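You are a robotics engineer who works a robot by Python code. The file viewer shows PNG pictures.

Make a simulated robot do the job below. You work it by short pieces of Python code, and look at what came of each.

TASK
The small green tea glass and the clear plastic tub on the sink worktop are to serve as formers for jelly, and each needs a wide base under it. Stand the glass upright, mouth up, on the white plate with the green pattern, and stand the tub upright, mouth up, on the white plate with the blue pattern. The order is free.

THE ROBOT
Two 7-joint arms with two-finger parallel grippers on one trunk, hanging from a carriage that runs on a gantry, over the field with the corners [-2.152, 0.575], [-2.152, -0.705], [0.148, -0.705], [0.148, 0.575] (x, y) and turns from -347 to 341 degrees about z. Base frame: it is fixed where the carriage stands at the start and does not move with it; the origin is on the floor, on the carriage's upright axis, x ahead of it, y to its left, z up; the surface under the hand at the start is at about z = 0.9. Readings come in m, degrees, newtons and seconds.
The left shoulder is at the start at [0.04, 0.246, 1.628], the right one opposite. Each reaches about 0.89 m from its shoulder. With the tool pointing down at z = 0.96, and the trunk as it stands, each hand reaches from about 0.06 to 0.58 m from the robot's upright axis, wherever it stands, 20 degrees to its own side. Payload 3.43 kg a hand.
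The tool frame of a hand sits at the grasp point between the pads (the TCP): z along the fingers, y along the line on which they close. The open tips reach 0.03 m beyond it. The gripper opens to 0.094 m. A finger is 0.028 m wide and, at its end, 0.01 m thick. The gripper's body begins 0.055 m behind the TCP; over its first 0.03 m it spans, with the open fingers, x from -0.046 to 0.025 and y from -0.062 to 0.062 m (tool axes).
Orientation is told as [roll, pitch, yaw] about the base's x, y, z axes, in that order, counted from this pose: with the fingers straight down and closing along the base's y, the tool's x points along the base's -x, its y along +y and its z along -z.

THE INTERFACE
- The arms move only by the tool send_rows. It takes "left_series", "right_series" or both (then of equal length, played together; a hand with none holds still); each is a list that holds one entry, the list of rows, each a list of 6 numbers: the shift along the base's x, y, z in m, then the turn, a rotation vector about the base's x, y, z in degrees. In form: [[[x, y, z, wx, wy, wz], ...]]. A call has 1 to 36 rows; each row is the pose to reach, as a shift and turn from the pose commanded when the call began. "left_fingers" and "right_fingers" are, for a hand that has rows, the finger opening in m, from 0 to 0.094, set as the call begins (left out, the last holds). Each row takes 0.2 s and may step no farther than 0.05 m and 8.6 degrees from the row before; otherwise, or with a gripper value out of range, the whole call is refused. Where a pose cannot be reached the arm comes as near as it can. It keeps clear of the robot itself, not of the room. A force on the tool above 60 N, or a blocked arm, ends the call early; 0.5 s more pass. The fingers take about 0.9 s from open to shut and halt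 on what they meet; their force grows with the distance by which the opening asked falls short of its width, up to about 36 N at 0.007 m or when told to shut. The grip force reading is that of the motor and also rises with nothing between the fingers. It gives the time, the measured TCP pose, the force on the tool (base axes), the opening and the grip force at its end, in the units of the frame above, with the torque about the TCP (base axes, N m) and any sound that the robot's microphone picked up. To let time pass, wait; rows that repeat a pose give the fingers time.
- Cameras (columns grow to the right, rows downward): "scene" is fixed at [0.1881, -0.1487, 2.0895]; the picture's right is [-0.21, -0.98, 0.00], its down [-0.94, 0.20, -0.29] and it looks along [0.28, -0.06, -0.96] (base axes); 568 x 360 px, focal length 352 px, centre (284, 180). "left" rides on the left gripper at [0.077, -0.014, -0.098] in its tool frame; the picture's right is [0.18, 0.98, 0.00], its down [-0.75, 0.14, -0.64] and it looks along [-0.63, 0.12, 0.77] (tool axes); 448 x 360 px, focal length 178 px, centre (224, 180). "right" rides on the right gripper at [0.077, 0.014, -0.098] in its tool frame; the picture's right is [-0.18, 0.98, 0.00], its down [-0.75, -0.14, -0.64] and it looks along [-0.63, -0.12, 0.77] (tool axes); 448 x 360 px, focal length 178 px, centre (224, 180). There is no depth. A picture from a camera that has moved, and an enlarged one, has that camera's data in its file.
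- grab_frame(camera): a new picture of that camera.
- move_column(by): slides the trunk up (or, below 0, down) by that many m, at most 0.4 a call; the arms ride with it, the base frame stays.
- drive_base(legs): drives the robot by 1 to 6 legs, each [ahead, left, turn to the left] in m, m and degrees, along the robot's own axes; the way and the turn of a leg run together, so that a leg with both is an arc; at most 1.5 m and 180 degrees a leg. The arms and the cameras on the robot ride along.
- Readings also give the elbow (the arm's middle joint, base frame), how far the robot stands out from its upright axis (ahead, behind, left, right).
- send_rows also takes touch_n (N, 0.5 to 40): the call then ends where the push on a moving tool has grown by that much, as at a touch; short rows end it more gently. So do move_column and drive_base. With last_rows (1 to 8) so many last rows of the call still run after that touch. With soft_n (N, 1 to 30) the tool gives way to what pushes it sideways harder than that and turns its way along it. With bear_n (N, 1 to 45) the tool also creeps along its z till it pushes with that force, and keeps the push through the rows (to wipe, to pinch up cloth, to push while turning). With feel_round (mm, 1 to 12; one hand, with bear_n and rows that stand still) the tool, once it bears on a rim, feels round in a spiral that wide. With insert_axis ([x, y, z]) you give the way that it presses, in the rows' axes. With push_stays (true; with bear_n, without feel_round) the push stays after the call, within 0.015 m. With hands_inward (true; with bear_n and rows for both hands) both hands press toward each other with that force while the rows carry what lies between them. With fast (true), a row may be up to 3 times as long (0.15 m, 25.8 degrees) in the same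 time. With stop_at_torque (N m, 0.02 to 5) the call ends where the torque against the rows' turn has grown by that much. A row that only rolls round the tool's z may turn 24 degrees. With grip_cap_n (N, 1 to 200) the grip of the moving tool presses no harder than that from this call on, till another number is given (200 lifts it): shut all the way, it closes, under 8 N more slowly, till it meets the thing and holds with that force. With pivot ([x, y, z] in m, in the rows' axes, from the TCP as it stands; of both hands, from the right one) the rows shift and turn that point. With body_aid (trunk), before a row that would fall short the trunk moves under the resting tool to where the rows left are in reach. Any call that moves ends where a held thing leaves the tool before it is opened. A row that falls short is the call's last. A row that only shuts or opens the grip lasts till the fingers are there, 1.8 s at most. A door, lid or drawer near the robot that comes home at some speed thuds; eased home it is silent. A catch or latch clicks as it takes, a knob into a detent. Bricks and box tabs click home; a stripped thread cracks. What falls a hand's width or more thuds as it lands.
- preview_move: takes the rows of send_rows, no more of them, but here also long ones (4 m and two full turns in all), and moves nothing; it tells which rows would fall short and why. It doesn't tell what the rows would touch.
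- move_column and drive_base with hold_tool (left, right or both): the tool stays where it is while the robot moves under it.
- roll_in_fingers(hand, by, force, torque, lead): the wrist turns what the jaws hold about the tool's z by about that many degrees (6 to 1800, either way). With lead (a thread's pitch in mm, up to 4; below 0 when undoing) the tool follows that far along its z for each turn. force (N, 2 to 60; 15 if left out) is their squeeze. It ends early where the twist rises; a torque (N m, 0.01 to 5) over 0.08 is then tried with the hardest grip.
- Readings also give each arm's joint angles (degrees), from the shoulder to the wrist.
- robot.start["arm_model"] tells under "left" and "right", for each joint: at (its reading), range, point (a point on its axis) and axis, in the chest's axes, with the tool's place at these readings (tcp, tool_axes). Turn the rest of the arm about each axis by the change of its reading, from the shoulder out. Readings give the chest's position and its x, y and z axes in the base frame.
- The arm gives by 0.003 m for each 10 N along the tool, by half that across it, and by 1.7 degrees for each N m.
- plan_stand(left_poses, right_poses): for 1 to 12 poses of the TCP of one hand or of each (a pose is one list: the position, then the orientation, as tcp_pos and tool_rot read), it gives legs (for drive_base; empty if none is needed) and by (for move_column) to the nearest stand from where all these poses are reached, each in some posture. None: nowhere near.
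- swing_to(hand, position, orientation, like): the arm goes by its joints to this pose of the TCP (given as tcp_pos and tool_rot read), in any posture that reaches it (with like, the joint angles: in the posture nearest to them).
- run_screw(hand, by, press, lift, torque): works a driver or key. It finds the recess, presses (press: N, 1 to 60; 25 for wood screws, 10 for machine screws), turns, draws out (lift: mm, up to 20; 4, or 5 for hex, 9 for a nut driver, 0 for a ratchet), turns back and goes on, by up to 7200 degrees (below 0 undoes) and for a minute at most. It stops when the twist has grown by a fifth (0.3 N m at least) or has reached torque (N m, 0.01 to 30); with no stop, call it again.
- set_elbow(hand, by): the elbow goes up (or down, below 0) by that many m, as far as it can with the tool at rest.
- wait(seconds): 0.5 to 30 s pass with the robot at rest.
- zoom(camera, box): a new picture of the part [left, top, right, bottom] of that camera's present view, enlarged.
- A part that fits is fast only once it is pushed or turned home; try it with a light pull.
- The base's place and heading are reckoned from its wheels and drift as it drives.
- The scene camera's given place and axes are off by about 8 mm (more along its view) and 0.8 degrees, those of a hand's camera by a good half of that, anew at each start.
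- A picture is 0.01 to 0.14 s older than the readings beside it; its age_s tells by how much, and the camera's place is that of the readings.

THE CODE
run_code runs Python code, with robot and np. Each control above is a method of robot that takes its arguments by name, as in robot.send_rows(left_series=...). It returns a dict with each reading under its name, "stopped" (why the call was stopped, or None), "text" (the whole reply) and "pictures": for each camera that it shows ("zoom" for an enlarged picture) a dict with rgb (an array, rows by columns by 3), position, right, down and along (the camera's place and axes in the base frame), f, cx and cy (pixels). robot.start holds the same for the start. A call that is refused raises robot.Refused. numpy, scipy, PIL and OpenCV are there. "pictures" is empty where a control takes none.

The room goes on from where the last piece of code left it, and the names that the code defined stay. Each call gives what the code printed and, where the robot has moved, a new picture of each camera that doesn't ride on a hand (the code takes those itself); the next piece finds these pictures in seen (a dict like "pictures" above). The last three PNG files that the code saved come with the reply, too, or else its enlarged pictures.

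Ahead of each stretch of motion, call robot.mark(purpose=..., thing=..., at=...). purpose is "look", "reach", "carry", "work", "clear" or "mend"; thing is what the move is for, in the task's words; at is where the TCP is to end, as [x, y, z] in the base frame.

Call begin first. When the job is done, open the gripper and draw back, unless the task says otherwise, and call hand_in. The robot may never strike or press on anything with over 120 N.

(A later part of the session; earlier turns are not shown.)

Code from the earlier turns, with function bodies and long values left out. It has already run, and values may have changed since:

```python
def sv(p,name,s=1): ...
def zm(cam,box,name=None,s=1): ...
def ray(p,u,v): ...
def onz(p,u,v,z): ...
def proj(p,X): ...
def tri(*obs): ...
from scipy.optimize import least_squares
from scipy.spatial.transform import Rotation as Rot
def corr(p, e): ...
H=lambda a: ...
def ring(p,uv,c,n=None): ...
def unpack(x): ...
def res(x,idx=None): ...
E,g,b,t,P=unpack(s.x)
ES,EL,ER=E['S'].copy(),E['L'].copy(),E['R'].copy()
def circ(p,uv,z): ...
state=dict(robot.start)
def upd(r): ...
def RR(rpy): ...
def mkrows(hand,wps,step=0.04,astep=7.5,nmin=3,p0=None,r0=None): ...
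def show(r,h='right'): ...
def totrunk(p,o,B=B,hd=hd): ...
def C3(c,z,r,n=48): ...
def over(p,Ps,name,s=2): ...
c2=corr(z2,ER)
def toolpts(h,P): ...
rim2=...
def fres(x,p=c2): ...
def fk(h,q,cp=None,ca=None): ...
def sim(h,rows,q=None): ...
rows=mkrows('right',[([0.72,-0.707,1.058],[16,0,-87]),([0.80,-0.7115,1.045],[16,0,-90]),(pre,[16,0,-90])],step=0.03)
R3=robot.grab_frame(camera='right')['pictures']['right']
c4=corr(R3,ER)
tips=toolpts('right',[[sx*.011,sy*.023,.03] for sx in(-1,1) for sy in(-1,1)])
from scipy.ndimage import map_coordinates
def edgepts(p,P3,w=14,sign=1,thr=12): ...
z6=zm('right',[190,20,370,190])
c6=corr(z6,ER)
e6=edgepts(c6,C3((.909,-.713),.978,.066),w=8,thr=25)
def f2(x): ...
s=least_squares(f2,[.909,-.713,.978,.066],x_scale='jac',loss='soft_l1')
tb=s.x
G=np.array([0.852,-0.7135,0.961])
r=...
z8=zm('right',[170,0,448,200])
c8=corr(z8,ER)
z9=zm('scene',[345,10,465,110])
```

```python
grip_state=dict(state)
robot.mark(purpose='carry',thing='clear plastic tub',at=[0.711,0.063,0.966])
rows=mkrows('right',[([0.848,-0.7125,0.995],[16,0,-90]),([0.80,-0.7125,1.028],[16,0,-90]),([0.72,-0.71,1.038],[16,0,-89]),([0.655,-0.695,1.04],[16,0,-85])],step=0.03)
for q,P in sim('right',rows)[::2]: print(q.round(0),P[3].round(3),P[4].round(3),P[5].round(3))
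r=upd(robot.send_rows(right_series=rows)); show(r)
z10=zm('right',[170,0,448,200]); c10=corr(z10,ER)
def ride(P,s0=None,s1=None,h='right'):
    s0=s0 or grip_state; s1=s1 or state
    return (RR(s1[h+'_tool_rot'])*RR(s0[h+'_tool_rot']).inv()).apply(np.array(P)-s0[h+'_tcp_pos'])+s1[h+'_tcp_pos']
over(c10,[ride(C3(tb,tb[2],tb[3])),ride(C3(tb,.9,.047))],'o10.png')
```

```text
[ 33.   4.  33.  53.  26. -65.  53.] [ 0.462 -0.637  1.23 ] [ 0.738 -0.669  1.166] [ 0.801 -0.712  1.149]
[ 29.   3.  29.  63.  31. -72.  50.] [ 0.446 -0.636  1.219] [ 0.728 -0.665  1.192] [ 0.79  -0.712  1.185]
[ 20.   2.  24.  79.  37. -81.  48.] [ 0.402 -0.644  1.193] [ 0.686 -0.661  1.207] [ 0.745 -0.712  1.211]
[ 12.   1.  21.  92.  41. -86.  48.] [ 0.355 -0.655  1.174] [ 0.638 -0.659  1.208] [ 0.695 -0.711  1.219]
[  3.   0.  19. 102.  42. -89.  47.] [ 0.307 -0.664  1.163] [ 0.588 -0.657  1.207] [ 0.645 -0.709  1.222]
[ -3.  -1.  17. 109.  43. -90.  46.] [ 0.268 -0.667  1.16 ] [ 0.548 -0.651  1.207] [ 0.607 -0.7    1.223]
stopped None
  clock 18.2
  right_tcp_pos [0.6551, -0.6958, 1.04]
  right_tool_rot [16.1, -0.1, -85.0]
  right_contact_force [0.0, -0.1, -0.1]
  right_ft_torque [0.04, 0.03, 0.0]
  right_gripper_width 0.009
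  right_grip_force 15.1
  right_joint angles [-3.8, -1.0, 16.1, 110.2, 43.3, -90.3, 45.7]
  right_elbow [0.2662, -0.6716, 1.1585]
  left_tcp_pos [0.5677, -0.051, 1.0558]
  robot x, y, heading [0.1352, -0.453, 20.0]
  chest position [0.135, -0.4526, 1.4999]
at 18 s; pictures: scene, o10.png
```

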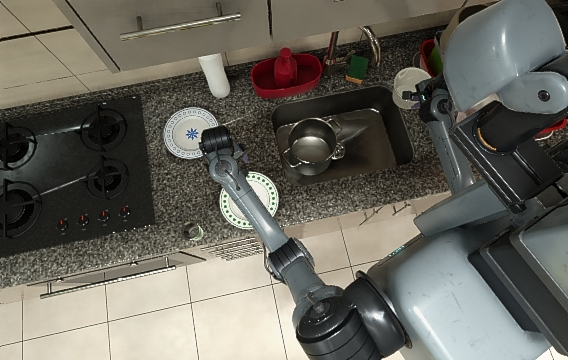

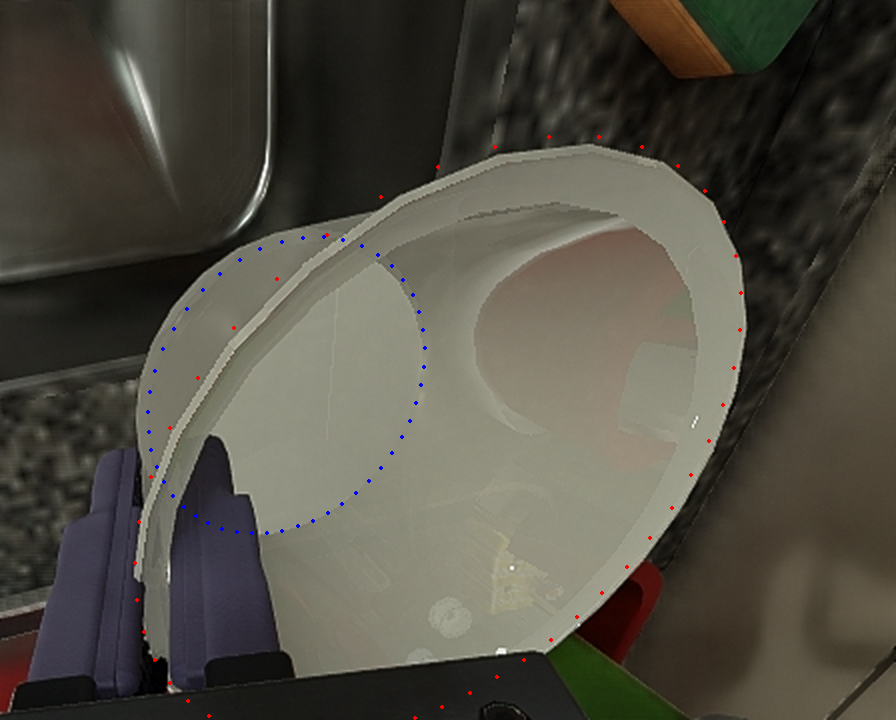

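```python
a=Rot.from_euler('z',-20,degrees=True).apply([0.01-0.135,0.17+0.453,0])
r=upd(robot.drive_base(legs=[[float(a[0]),float(a[1]),0]])); show(r)
R4=robot.grab_frame(camera='right')['pictures']['right']; c11=corr(R4,ER)
def dots(c): 
    a=c[4]+np.arange(28)*2*np.pi/28; return np.c_[c[0]+c[3]*np.cos(a),c[1]+c[3]*np.sin(a),np.full(28,c[2])]
over(c11,[dots(g),dots(b),ride(C3(tb,tb[2],tb[3]))],'o11.png')
z12=zm('scene',[140,90,320,260]); over(corr(z12,ES),[ride(C3(tb,tb[2],tb[3])),ride(C3(tb,.9,.047))],'o12.png')
```

```text
stopped None
  clock 22.0
  right_tcp_pos [0.5291, -0.0676, 1.0413]
  right_tool_rot [16.1, -0.1, -84.6]
  right_contact_force [0.2, 0.8, 0.4]
  right_ft_torque [-0.02, 0.03, -0.01]
  right_gripper_width 0.009
  right_grip_force 15.2
  right_joint angles [-3.8, -1.0, 16.1, 110.1, 43.3, -90.4, 45.7]
  right_elbow [0.1379, -0.0425, 1.1593]
  left_tcp_pos [0.4361, 0.5772, 1.0558]
  robot x, y, heading [0.0085, 0.1706, 20.6]
  chest position [0.0068, 0.1722, 1.4992]
at 22 s; pictures: scene, o11.png, o12.png
```

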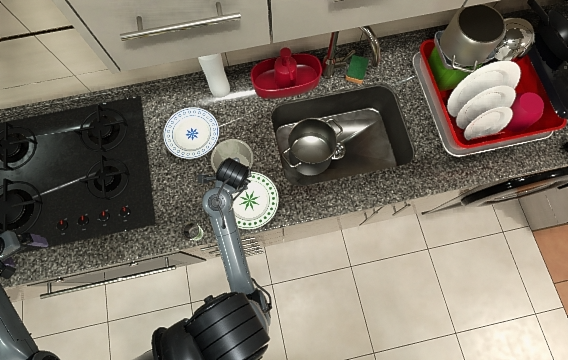

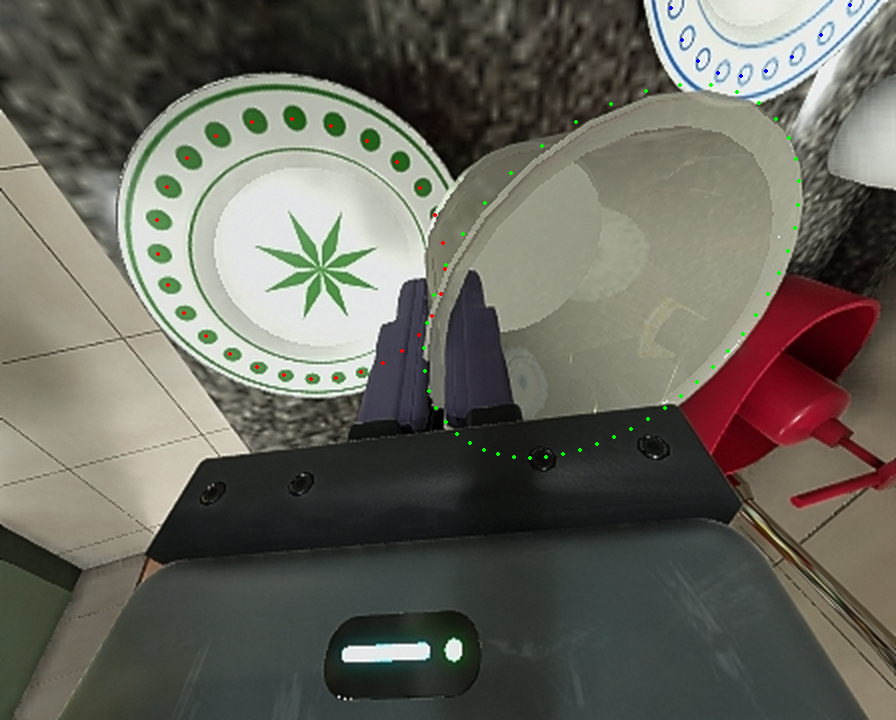

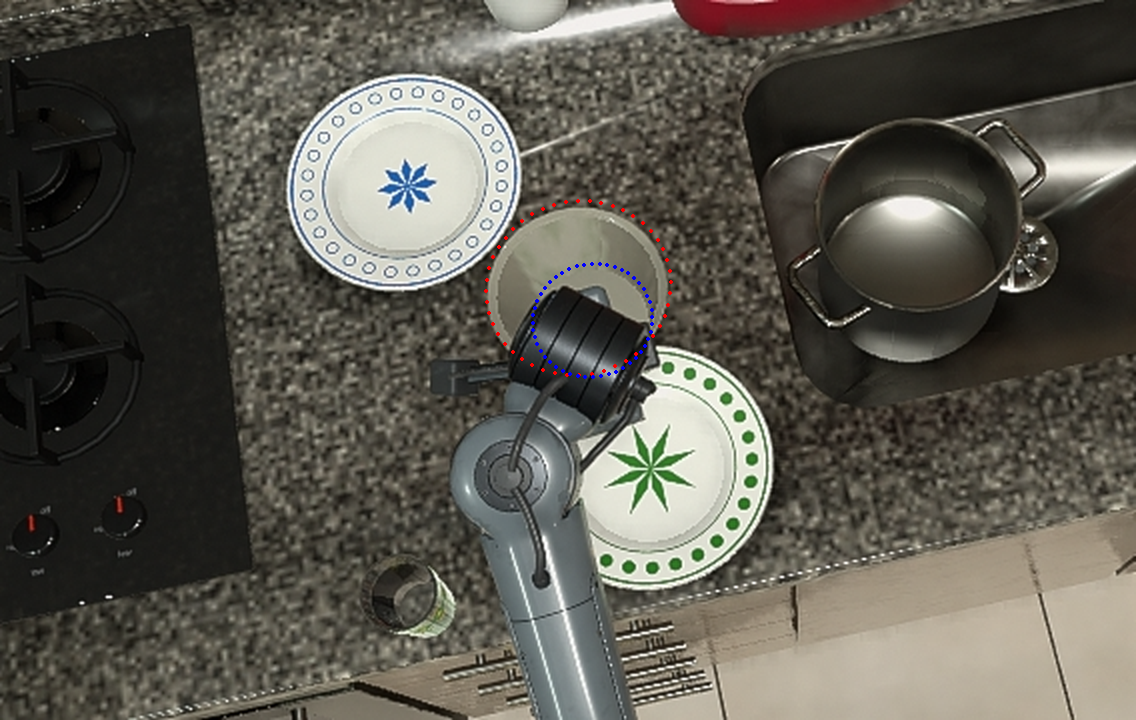

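```python
PL=np.array([0.7125,0.068,0.966])
robot.mark(purpose='carry',thing='clear plastic tub',at=PL.tolist())
rows=mkrows('right',[([0.66,0.033,1.03],[16,0,-81]),([0.707,0.064,1.005],[16,0,-80]),(PL+[0,0,0.011],[16,0,-80])],step=0.032)
pv=robot.preview_move(right_series=rows)['text']; print(pv)
if 'every row' in pv:
    r=upd(robot.send_rows(right_series=rows)); show(r)
    c13=corr(robot.grab_frame(camera='right')['pictures']['right'],ER)
    over(c13,[dots(b),C3(b,.905,.06),ride(C3(tb,.9,.047))],'o13.png')
    if not r['stopped'] and np.linalg.norm(r['right_contact_force'])<3:
        r=upd(robot.send_rows(right_series=[[[0,0,-d,0,0,0] for d in (0.003,0.006,0.008,0.010,0.012,0.014,0.016,0.018)]],touch_n=2.5)); show(r)
c14=corr(robot.grab_frame(camera='right')['pictures']['right'],ER)
over(c14,[dots(b),C3(b,.905,.06),ride(C3(tb,tb[2],tb[3]))],'o14.png')
z15=zm('scene',[150,90,240,170],'z15.png',2)
```

```text
every row is in reach
stopped None
  clock 24.8
  right_tcp_pos [0.7126, 0.0693, 0.9767]
  right_tool_rot [15.6, -0.1, -80.1]
  right_contact_force [0.0, 1.2, -0.7]
  right_ft_torque [0.02, 0.01, 0.03]
  right_gripper_width 0.009
  right_grip_force 15.5
  right_joint angles [31.6, -4.3, 17.8, 56.0, 30.6, -66.5, 55.5]
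  right_elbow [0.3145, 0.0409, 1.2266]
  left_tcp_pos [0.4359, 0.5775, 1.0557]
  robot x, y, heading [0.0084, 0.1709, 20.6]
  chest position [0.0067, 0.1724, 1.4992]
stopped stopped in row 7 (right hand): the force on the tool changed by as much as was asked; the commanded pose now lies on the row's line, as far along as the tool got
  clock 26.7
  right_tcp_pos [0.7131, 0.069, 0.9644]
  right_tool_rot [15.7, -0.1, -80.1]
  right_contact_force [-0.7, -0.3, 0.3]
  right_ft_torque [-0.02, -0.04, 0.04]
  right_gripper_width 0.009
  right_grip_force 15.3
  right_joint angles [32.2, -4.4, 19.2, 53.5, 29.1, -64.2, 56.0]
  right_elbow [0.317, 0.0457, 1.2262]
  left_tcp_pos [0.436, 0.5775, 1.0557]
  robot x, y, heading [0.0084, 0.1709, 20.6]
  chest position [0.0067, 0.1724, 1.4991]
at 27 s; pictures: scene, o13.png, o14.png, z15.png
```

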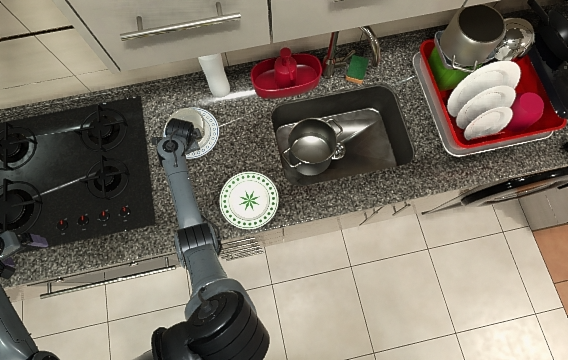

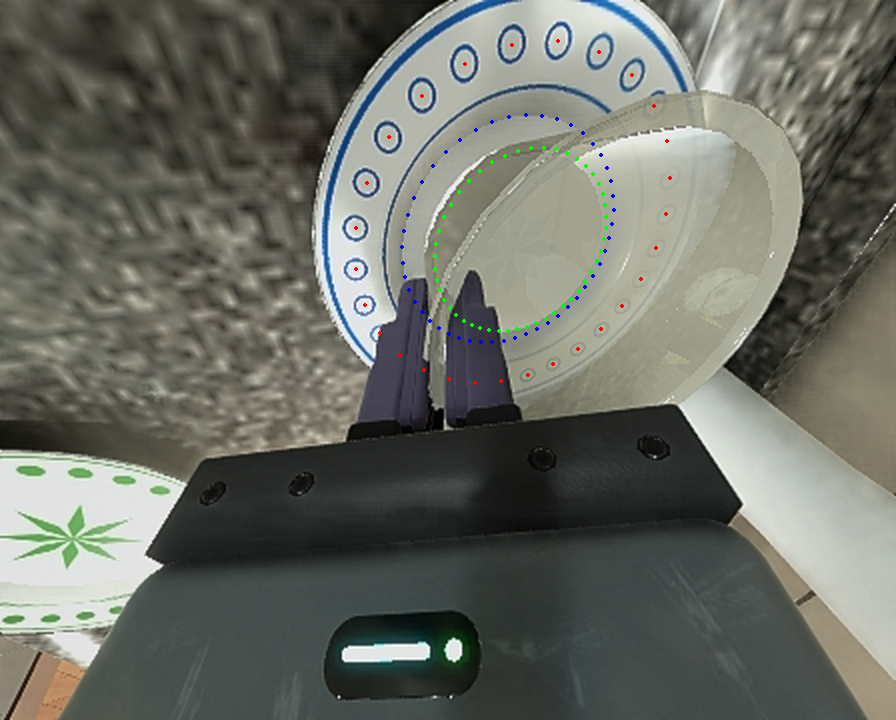

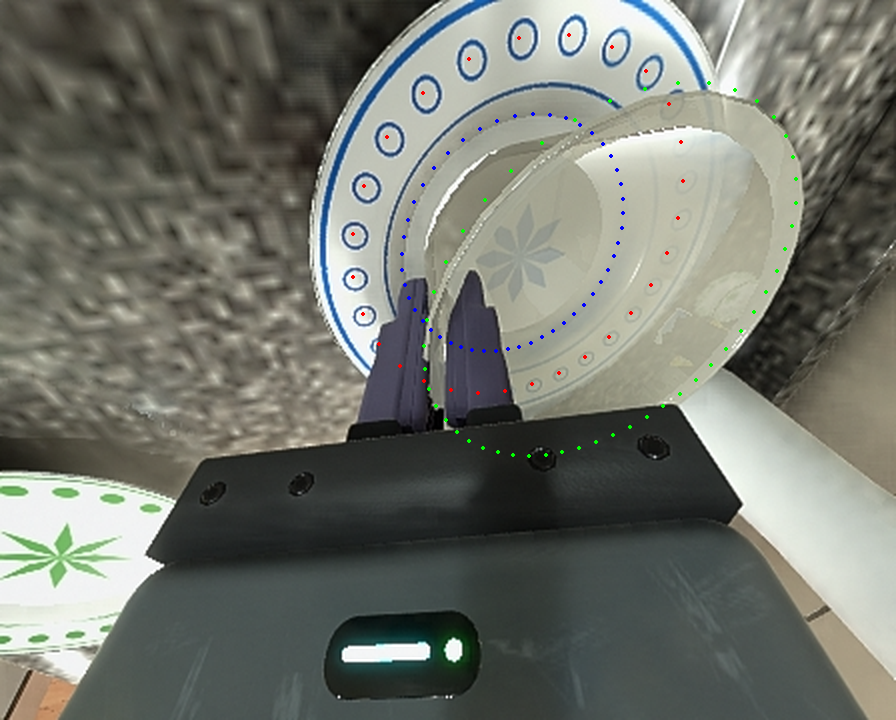

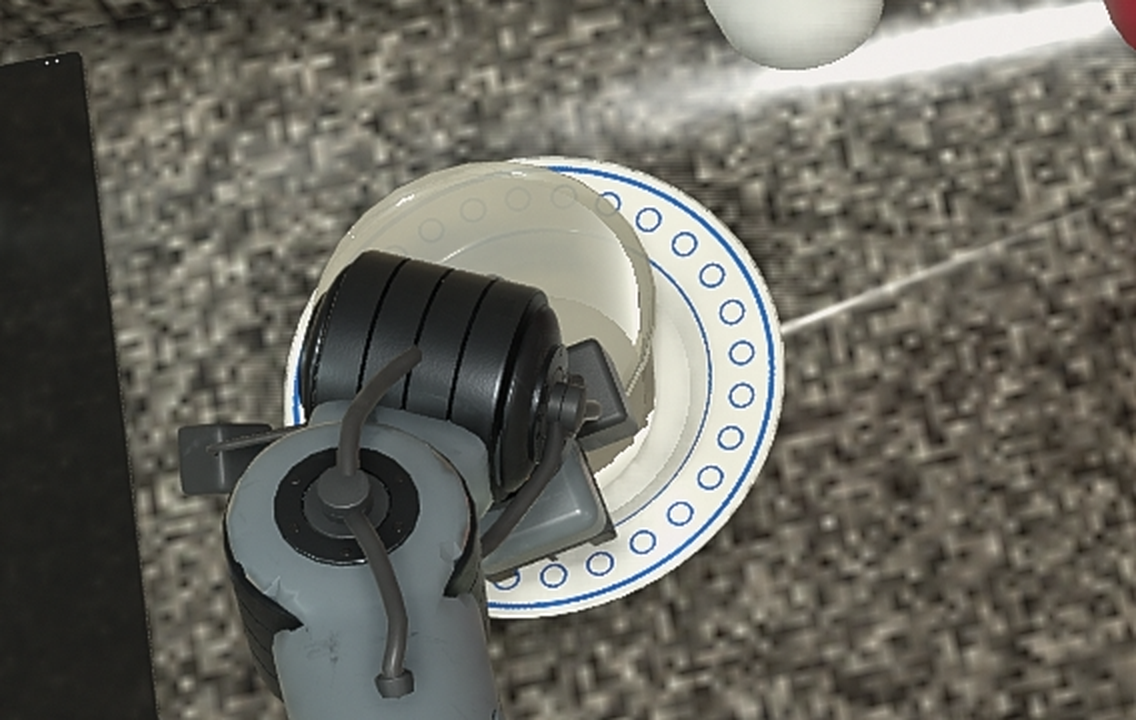

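```python
axw=RR([16,0,-80]).apply([0,0,-1]); out=np.array(state['right_tcp_pos'])-0.078*axw
GL=np.array([0.4058,0.114,0.968])
rows1=mkrows('right',[(out,[16,0,-80])],step=0.028)
wp=[([0.62,0.078,1.058],[12,0,-76]),([0.44,0.11,1.06],[1,0,-61]),([GL[0],GL[1],1.045],[0,0,-60])]
allr=mkrows('right',[(out,[16,0,-80])]+wp+[(GL,[0,0,-60])])
pv=robot.preview_move(right_series=allr)['text']; print(pv)
for q,P in sim('right',allr)[::3]: print(q.round(0),P[3].round(3))
if 'every row' in pv:
    robot.mark(purpose='clear',thing='clear plastic tub',at=out.tolist())
    r=upd(robot.send_rows(right_series=[[[0]*6]],right_fingers=0.04)); print(r['stopped'],r['right_gripper_width'])
    assert r['right_gripper_width']>0.035
    r=upd(robot.send_rows(right_series=rows1)); show(r)
    assert not r['stopped']
    robot.mark(purpose='reach',thing='small green tea glass',at=GL.tolist())
    r=upd(robot.send_rows(right_series=mkrows('right',wp),right_fingers=0.09)); show(r)
    z16=zm('right',[110,60,340,245]); c16=corr(z16,ER)
    over(c16,[C3(GL,.986,.029),C3(GL,.9,.0224)],'o16.png')
    z17=zm('scene',[150,90,240,170],'z17.png',2)
```

```text
every row is in reach
[ 32.  -4.  18.  56.  30. -66.  55.] [0.315 0.042 1.227]
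[ 24.  -1.   5.  77.  43. -84.  52.] [0.285 0.017 1.202]
[  11.    9.  -13.   97.   51. -102.   55.] [ 0.236 -0.054  1.176]
[   3.   17.  -26.  111.   49. -112.   62.] [ 0.203 -0.111  1.173]
[  -5.   15.  -29.  110.   51. -103.   61.] [ 0.155 -0.112  1.167]
None 0.0402
stopped None
  clock 29.4
  right_tcp_pos [0.692, 0.0651, 1.0397]
  right_tool_rot [16.2, 0.1, -80.0]
  right_contact_force [-0.3, 0.5, -0.5]
  right_ft_torque [-0.01, -0.03, -0.04]
  right_gripper_width 0.0402
  right_grip_force 0.0
  right_joint angles [26.1, -2.3, 9.0, 72.9, 40.4, -79.8, 51.6]
  right_elbow [0.2915, 0.0268, 1.206]
  left_tcp_pos [0.436, 0.5775, 1.0558]
  robot x, y, heading [0.0084, 0.1709, 20.6]
  chest position [0.0067, 0.1724, 1.4992]
stopped None
  clock 31.8
  right_tcp_pos [0.405, 0.112, 1.043]
  right_tool_rot [0.0, 0.1, -59.8]
  right_contact_force [0.3, 0.2, 1.0]
  right_ft_torque [-0.02, -0.03, 0.03]
  right_gripper_width 0.0901
  right_grip_force 0.1
  right_joint angles [-3.3, 19.0, -30.8, 116.6, 47.7, -109.9, 67.4]
  right_elbow [0.1736, -0.1304, 1.1711]
  left_tcp_pos [0.436, 0.5775, 1.0558]
  robot x, y, heading [0.0084, 0.1709, 20.6]
  chest position [0.0067, 0.1724, 1.4992]
at 32 s; pictures: scene, o16.png, z17.png
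```

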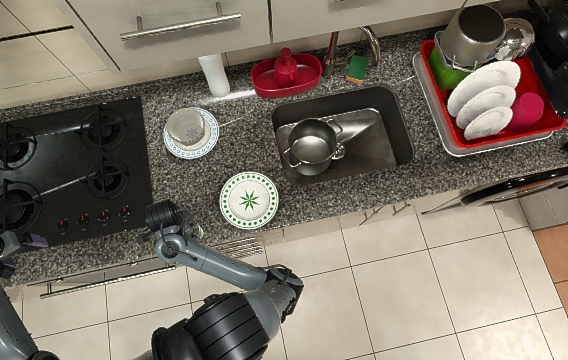

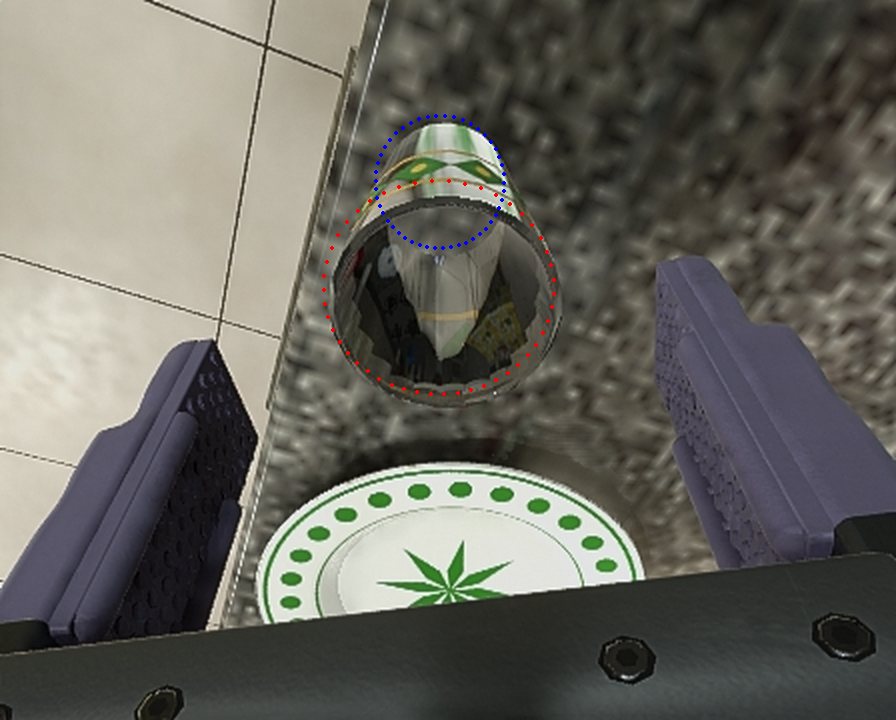

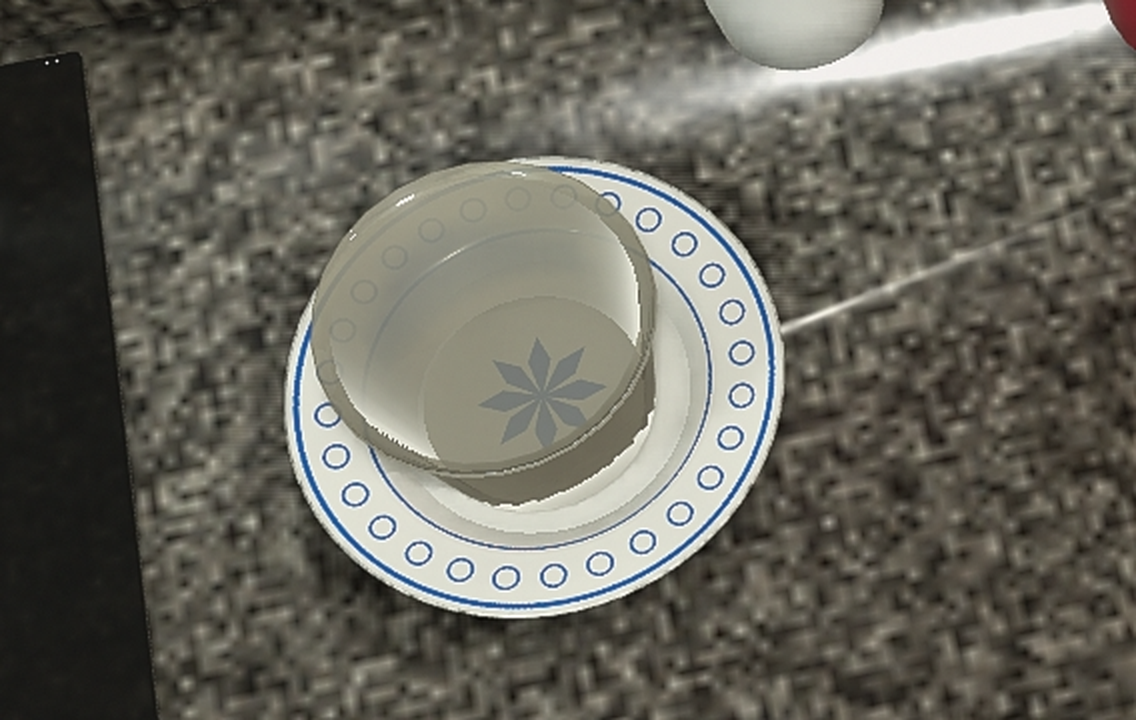

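```python
rimg=H([(445,197),(500,207),(540,243),(561,295),(552,350),(510,390),(450,407),(392,395),(348,356),(331,300),(345,245),(390,208)])
for z in (.98,.985,.99,.995): print(z,circ(c16,rimg,z))
print(onz(c16,445/2,122/2,.9), onz(c16,450/2,588/2,.905))
```

```text
0.98 [0.4099 0.108  0.0307]
0.985 [0.409  0.1105 0.0298]
0.99 [0.4081 0.1129 0.0289]
0.995 [0.4072 0.1153 0.0279]
[0.4005 0.1339 0.9   ] [ 0.4806 -0.0809  0.905 ]
at 32 s; pictures: none, as the robot has not moved
```

```python
GL=np.array([0.4078,0.1127,0.968])
robot.mark(purpose='reach',thing='small green tea glass',at=GL.tolist())
r=upd(robot.send_rows(right_series=mkrows('right',[(GL,[0,0,-60])],step=0.02))); show(r)
if not r['stopped'] and np.linalg.norm(r['right_contact_force'])<4:
    r=upd(robot.send_rows(right_series=[[[0]*6]],right_fingers=0.0,grip_cap_n=12)); show(r)
z18=zm('right',[110,30,340,245]); c18=corr(z18,ER)
over(c18,[C3(GL,.99,.029),C3(GL,.9,.0224)],'o18.png')
```

```text
stopped None
  clock 33.7
  right_tcp_pos [0.4074, 0.1159, 0.9695]
  right_tool_rot [-0.2, 0.3, -60.2]
  right_contact_force [0.1, -0.3, 0.2]
  right_ft_torque [-0.02, -0.01, 0.0]
  right_gripper_width 0.0901
  right_grip_force 0.1
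  right_joint angles [-7.2, 8.4, -23.9, 104.3, 48.7, -96.6, 57.1]
  right_elbow [0.1289, -0.0857, 1.1612]
  left_tcp_pos [0.436, 0.5776, 1.0558]
  robot x, y, heading [0.0084, 0.1709, 20.6]
  chest position [0.0068, 0.1724, 1.4992]
stopped None
  clock 39.2
  right_tcp_pos [0.4076, 0.1146, 0.9699]
  right_tool_rot [-0.1, 0.3, -60.2]
  right_contact_force [-0.3, -0.6, -1.8]
  right_ft_torque [0.01, -0.01, -0.01]
  right_gripper_width 0.0123
  right_grip_force 0.1
  right_joint angles [-7.1, 8.5, -24.0, 104.4, 48.7, -96.7, 57.2]
  right_elbow [0.1295, -0.085, 1.16]
  left_tcp_pos [0.436, 0.5775, 1.0558]
  robot x, y, heading [0.0084, 0.1709, 20.6]
  chest position [0.0067, 0.1724, 1.4992]
at 39 s; pictures: scene, o18.png
```

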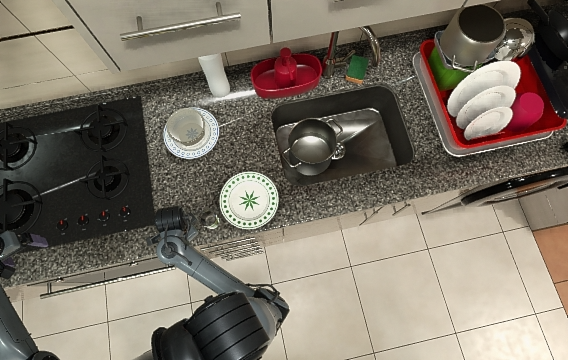

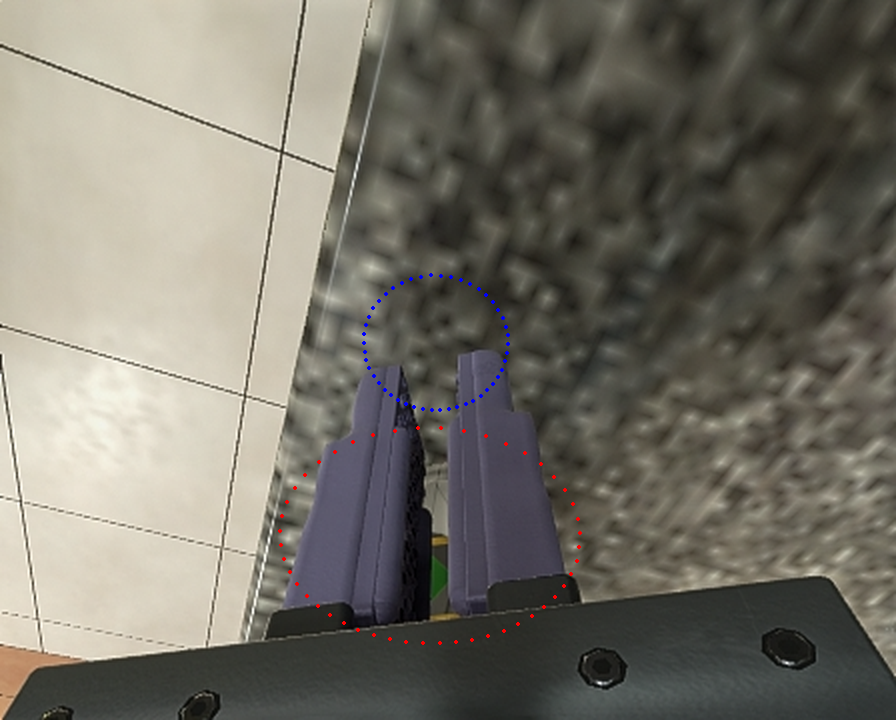

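```python
print(r['text'])
z19=zm('scene',[180,198,240,244],'z19.png',2)
z20=zm('scene',[140,180,260,280],'z20.png',2)
l=robot.grab_frame(camera='left'); L3=l['pictures']['left']; sv(L3,'l3.png',2); print(l['text'])
```

```text
clock: 39.2
left_tcp_pos: [0.436, 0.5775, 1.0558]
left_tool_rot: [0.0, -0.1, 20.5]
left_contact_force: [0.3, -0.1, 0.1]
left_mean force: [0.06, -0.04, 0.02]
left_ft_torque: [0.02, 0.0, 0.01]
left_gripper_width: 0.0939
left_grip_force: 0.0
left_joint angles: [20.8, -3.3, 5.1, 82.4, -20.7, -103.8, 16.6]
left_elbow: [0.1021, 0.4564, 1.1933]
right_tcp_pos: [0.4076, 0.1146, 0.9699]
right_tool_rot: [-0.1, 0.3, -60.2]
right_contact_force: [-0.3, -0.6, -1.8]
right_mean force: [0.1, 0.03, 0.04]
right_ft_torque: [0.01, -0.01, -0.01]
right_gripper_width: 0.0123
right_grip_force: 0.1
right_joint angles: [-7.1, 8.5, -24.0, 104.4, 48.7, -96.7, 57.2]
right_elbow: [0.1295, -0.085, 1.16]
right joints allow a turn about the tool's z of: [130.0, -300.0]
trunk travel left (down, up): [-0.652, 0.129]
robot x, y, heading: [0.0084, 0.1709, 20.6]
stands out: [0.592, 0.094, 0.307, 0.35]
chest position: [0.0067, 0.1724, 1.4992]
chest axes: [[0.9365, 0.3508, 0.0], [-0.3508, 0.9365, 0.0], [0.0, 0.0, 1.0]]
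taken
at 39 s; pictures: z19.png, z20.png, l3.png
```

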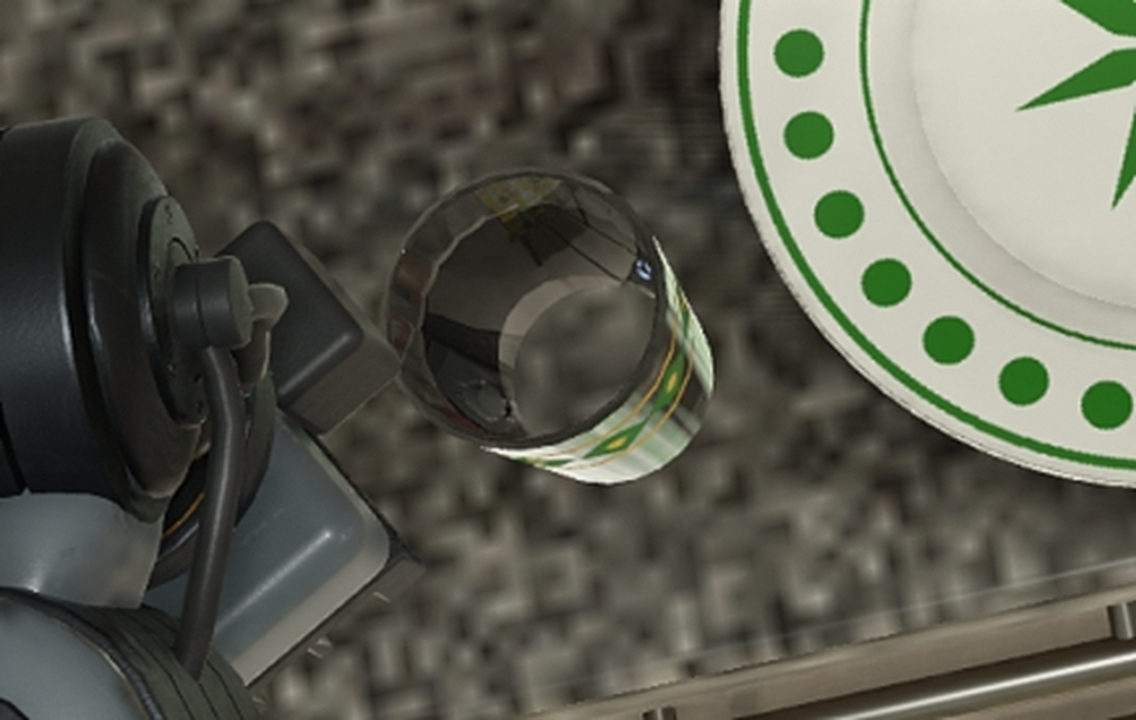

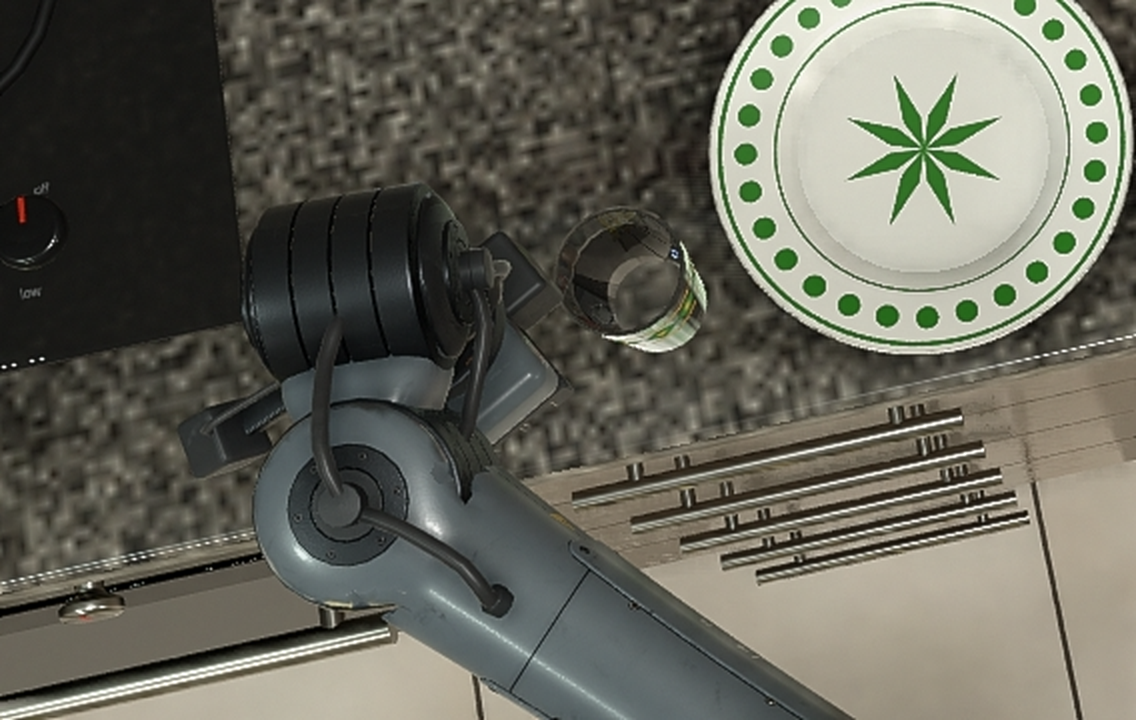

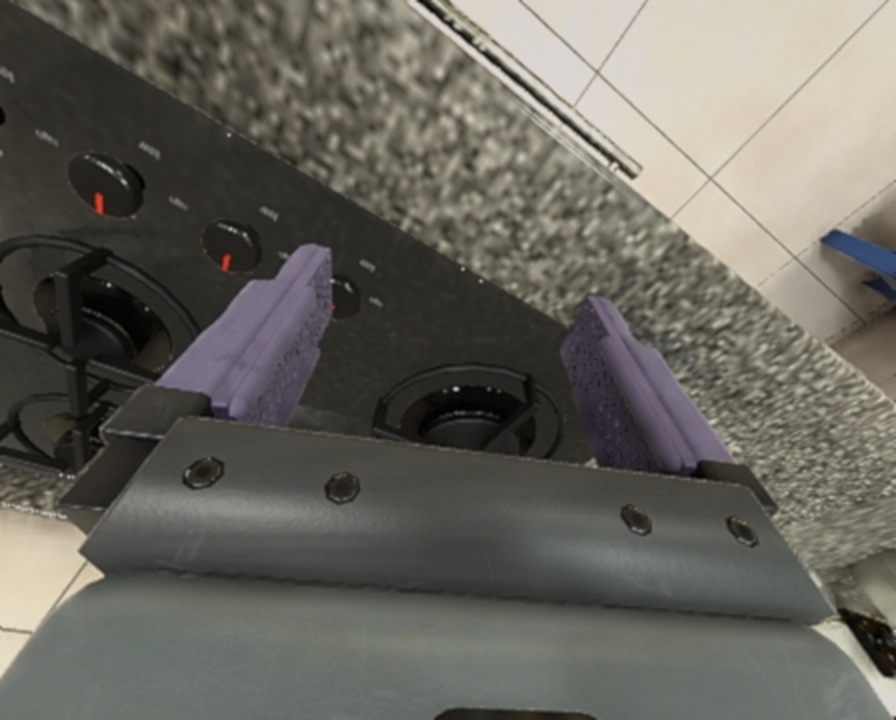

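```python
c19=corr(z19,ES)
rim19=H([(530,169),(595,180),(645,222),(668,295),(652,372),(605,425),(525,450),(455,435),(403,382),(387,320),(402,252),(455,193)])
print('rim',circ(c19,rim19,.99),'base',circ(c19,H([(706,335),(714,378),(704,420),(680,455),(645,477),(605,484)]),.9))
gn=circ(c19,rim19,.99)[:2]+[0.003,0.0007]
Mt=RR(state['right_tool_rot']).as_matrix()@np.diag([-1,1,-1])
print('glass in tool axes',(np.r_[gn,.97]-state['right_tcp_pos'])@Mt)
robot.mark(purpose='mend',thing='small green tea glass',at=[float(gn[0]),float(gn[1]),0.966])
r=upd(robot.send_rows(right_series=[[[0]*6]],right_fingers=0.094)); show(r)
z21=zm('right',[110,90,340,275]); c21=corr(z21,ER)
over(c21,[C3(gn,.99,.029),C3(gn,.9,.0224)],'o21.png')
z22=zm('scene',[180,198,240,244],'z22.png',2)
```

```text
rim [0.4315 0.0528 0.0287] base [0.4321 0.0539 0.0224]
glass in tool axes [-0.0664 -0.007  -0.0004]
stopped None
  clock 40.8
  right_tcp_pos [0.4076, 0.1146, 0.9699]
  right_tool_rot [-0.1, 0.3, -60.2]
  right_contact_force [-0.1, -0.1, 0.9]
  right_ft_torque [0.0, -0.02, -0.01]
  right_gripper_width 0.0934
  right_grip_force 0.0
  right_joint angles [-7.1, 8.5, -24.0, 104.4, 48.7, -96.7, 57.2]
  right_elbow [0.1295, -0.085, 1.16]
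  left_tcp_pos [0.436, 0.5775, 1.0557]
  robot x, y, heading [0.0084, 0.1709, 20.6]
  chest position [0.0067, 0.1724, 1.4992]
at 41 s; pictures: scene, o21.png, z22.png
```

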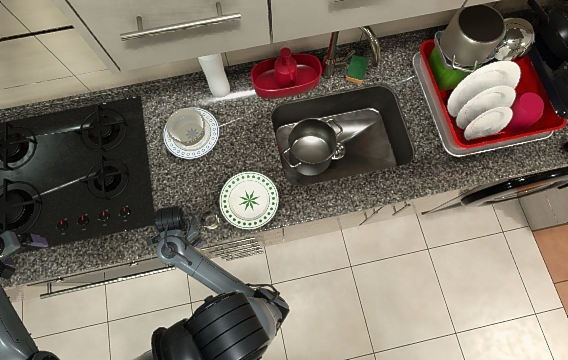

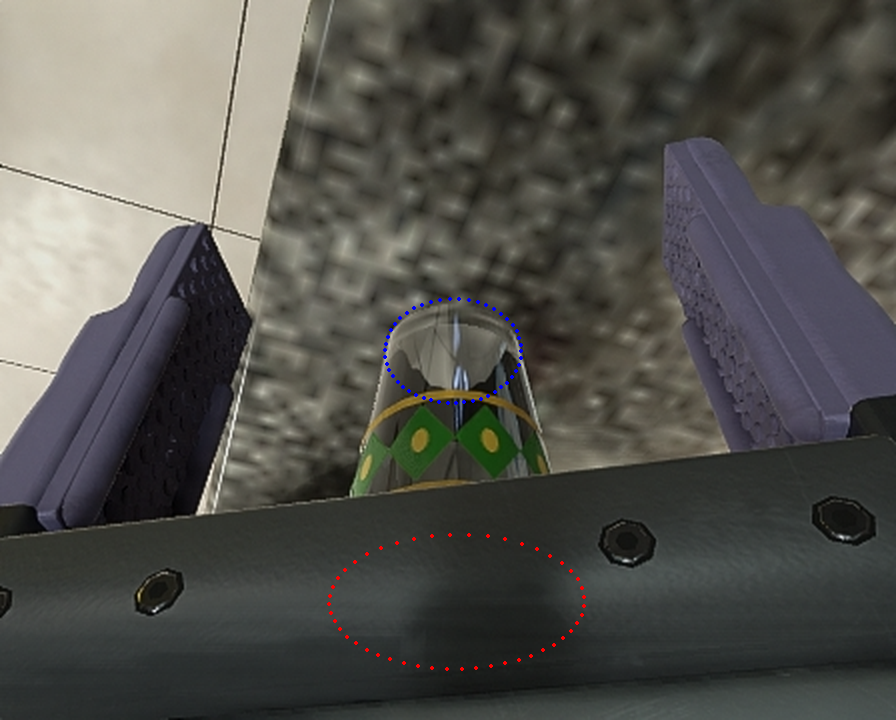

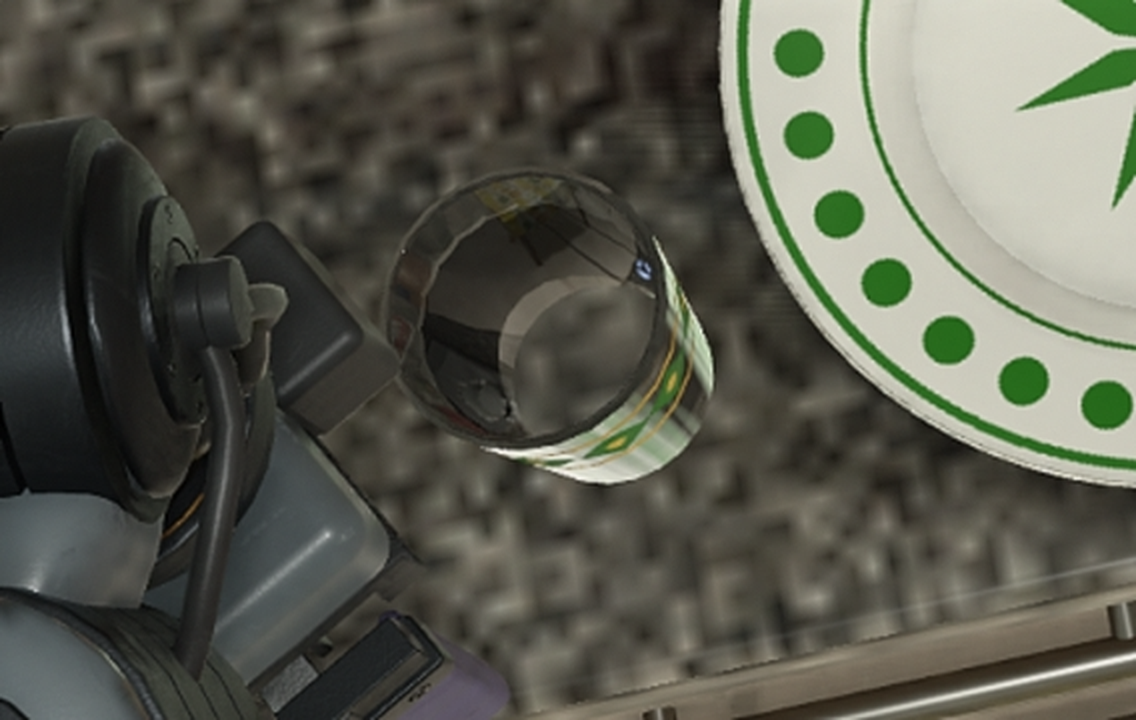

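```python
GL=np.array([0.4342,0.0518,0.965])
robot.mark(purpose='mend',thing='small green tea glass',at=GL.tolist())
r=upd(robot.send_rows(right_series=mkrows('right',[(GL,[0,0,-68])],step=0.016))); show(r)
z23=zm('right',[110,60,340,245]); c23=corr(z23,ER)
over(c23,[C3(GL,.99,.029),C3(GL,.9,.0224),toolpts('right',[[sx*.011,sy*.0467,z] for sx in(-1,0,1) for sy in(-1,1) for z in (.03,0,-.025)])],'o23.png')
z24=zm('scene',[180,198,240,244],'z24.png',2)
```

```text
stopped None
  clock 42.7
  right_tcp_pos [0.4352, 0.053, 0.9646]
  right_tool_rot [-0.4, -0.5, -67.9]
  right_contact_force [-1.3, 0.7, -0.1]
  right_ft_torque [-0.01, -0.02, 0.03]
  right_gripper_width 0.0934
  right_grip_force 0.1
  right_joint angles [-8.6, 6.8, -12.4, 103.3, 49.3, -95.8, 52.5]
  right_elbow [0.1221, -0.0824, 1.165]
  left_tcp_pos [0.436, 0.5774, 1.0558]
  robot x, y, heading [0.0084, 0.1709, 20.6]
  chest position [0.0067, 0.1724, 1.4992]
at 43 s; pictures: scene, o23.png, z24.png
```

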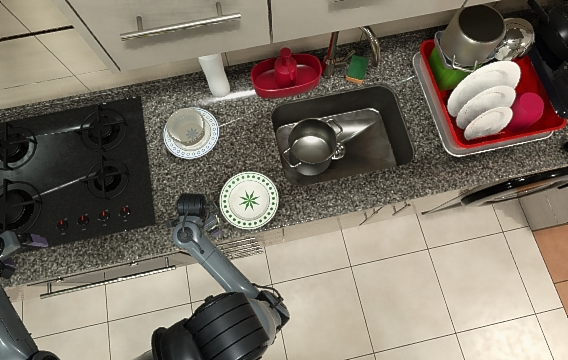

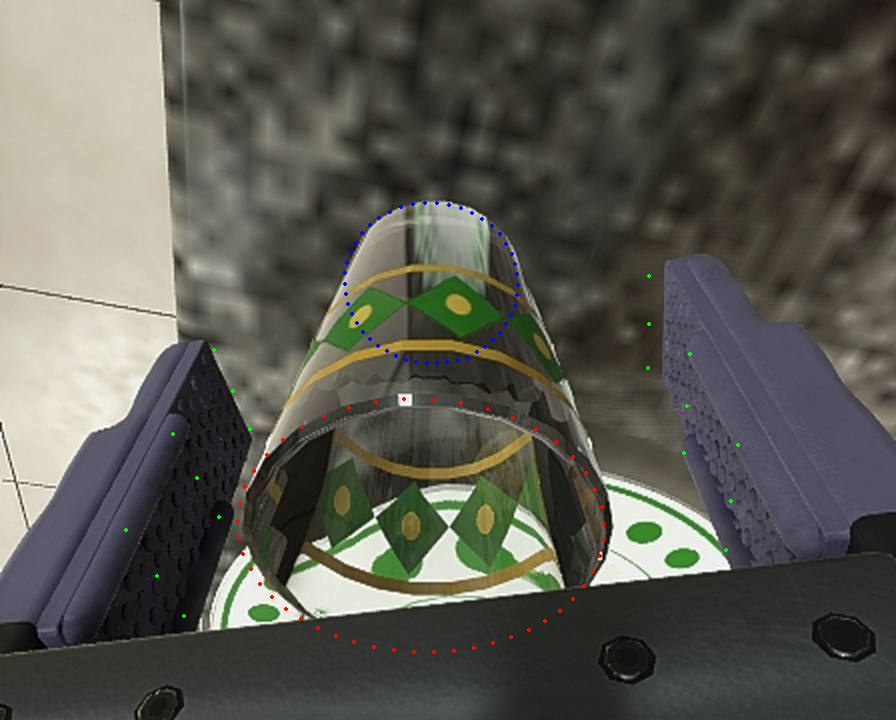

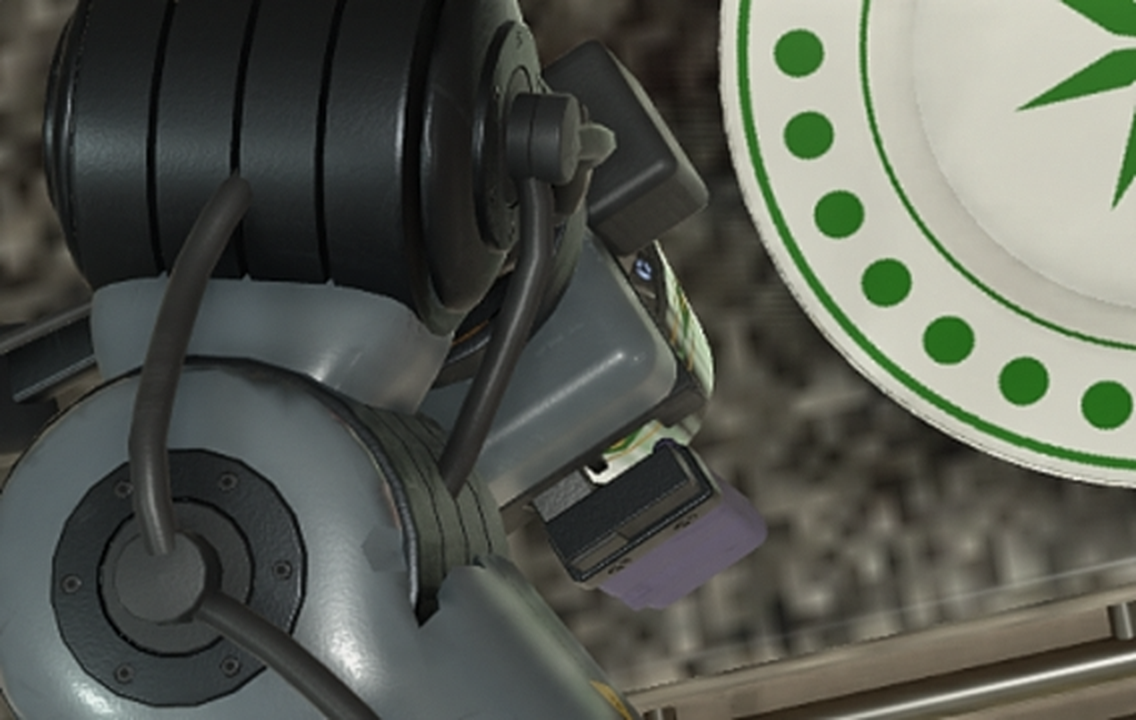

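```python
r=upd(robot.send_rows(right_series=[[[0]*6]],right_fingers=0.051,grip_cap_n=12)); show(r); print(r.get('right_mean force'))
z25=zm('right',[110,60,340,245]); c25=corr(z25,ER)
over(c25,[C3(GL,.99,.029),C3(GL,.9,.0224)],'o25.png')
```

```text
stopped None
  clock 45.6
  right_tcp_pos [0.433, 0.0539, 0.9642]
  right_tool_rot [0.4, -0.4, -67.8]
  right_contact_force [0.9, -0.4, -0.4]
  right_ft_torque [0.02, 0.04, -0.01]
  right_gripper_width 0.0573
  right_grip_force 9.5
  right_joint angles [-9.0, 6.2, -11.9, 103.7, 49.3, -95.0, 51.9]
  right_elbow [0.1183, -0.0804, 1.1612]
  left_tcp_pos [0.436, 0.5775, 1.0557]
  robot x, y, heading [0.0084, 0.1709, 20.6]
  chest position [0.0067, 0.1724, 1.4992]
[-0.07, -0.15, 0.05]
at 46 s; pictures: scene, o25.png
```

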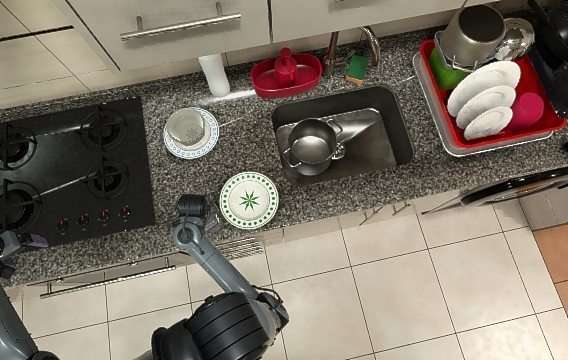

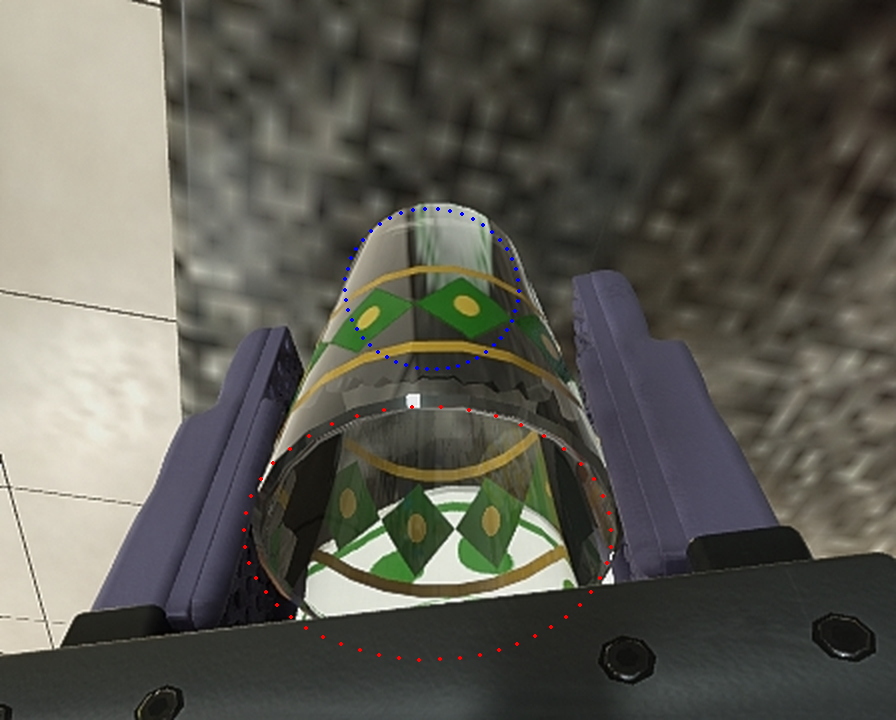

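```python
g2=dict(state)
PG=np.array([0.4795,-0.080,0.968])
robot.mark(purpose='carry',thing='small green tea glass',at=PG.tolist())
o=[0.3,-0.4,-68]; o2=[0.3,-0.4,-78]
rows=mkrows('right',[([0.435,0.049,0.999],o),([0.455,-0.01,1.011],[0.3,-0.4,-73]),([0.477,-0.073,0.999],o2),(PG+[0,0,0.009],o2)],step=0.022)
pv=robot.preview_move(right_series=rows)['text']; print(pv)
if 'every row' in pv:
    r=upd(robot.send_rows(right_series=rows)); show(r)
    c26=corr(robot.grab_frame(camera='right')['pictures']['right'],ER)
    over(c26,[dots(g),C3(g,.905,.0224)],'o26.png')
    z27=zm('right',[110,60,340,245],'z27.png',2)
```

```text
every row is in reach
stopped None
  clock 48.7
  right_tcp_pos [0.4804, -0.0825, 0.9771]
  right_tool_rot [0.2, -0.4, -78.2]
  right_contact_force [0.4, -0.5, -0.4]
  right_ft_torque [0.02, 0.0, 0.0]
  right_gripper_width 0.0577
  right_grip_force 10.1
  right_joint angles [-6.0, 5.6, 11.0, 100.3, 49.9, -98.1, 38.6]
  right_elbow [0.1386, -0.0816, 1.1607]
  left_tcp_pos [0.4359, 0.5775, 1.0557]
  robot x, y, heading [0.0084, 0.1709, 20.6]
  chest position [0.0067, 0.1724, 1.4992]
at 49 s; pictures: scene, o26.png, z27.png
```

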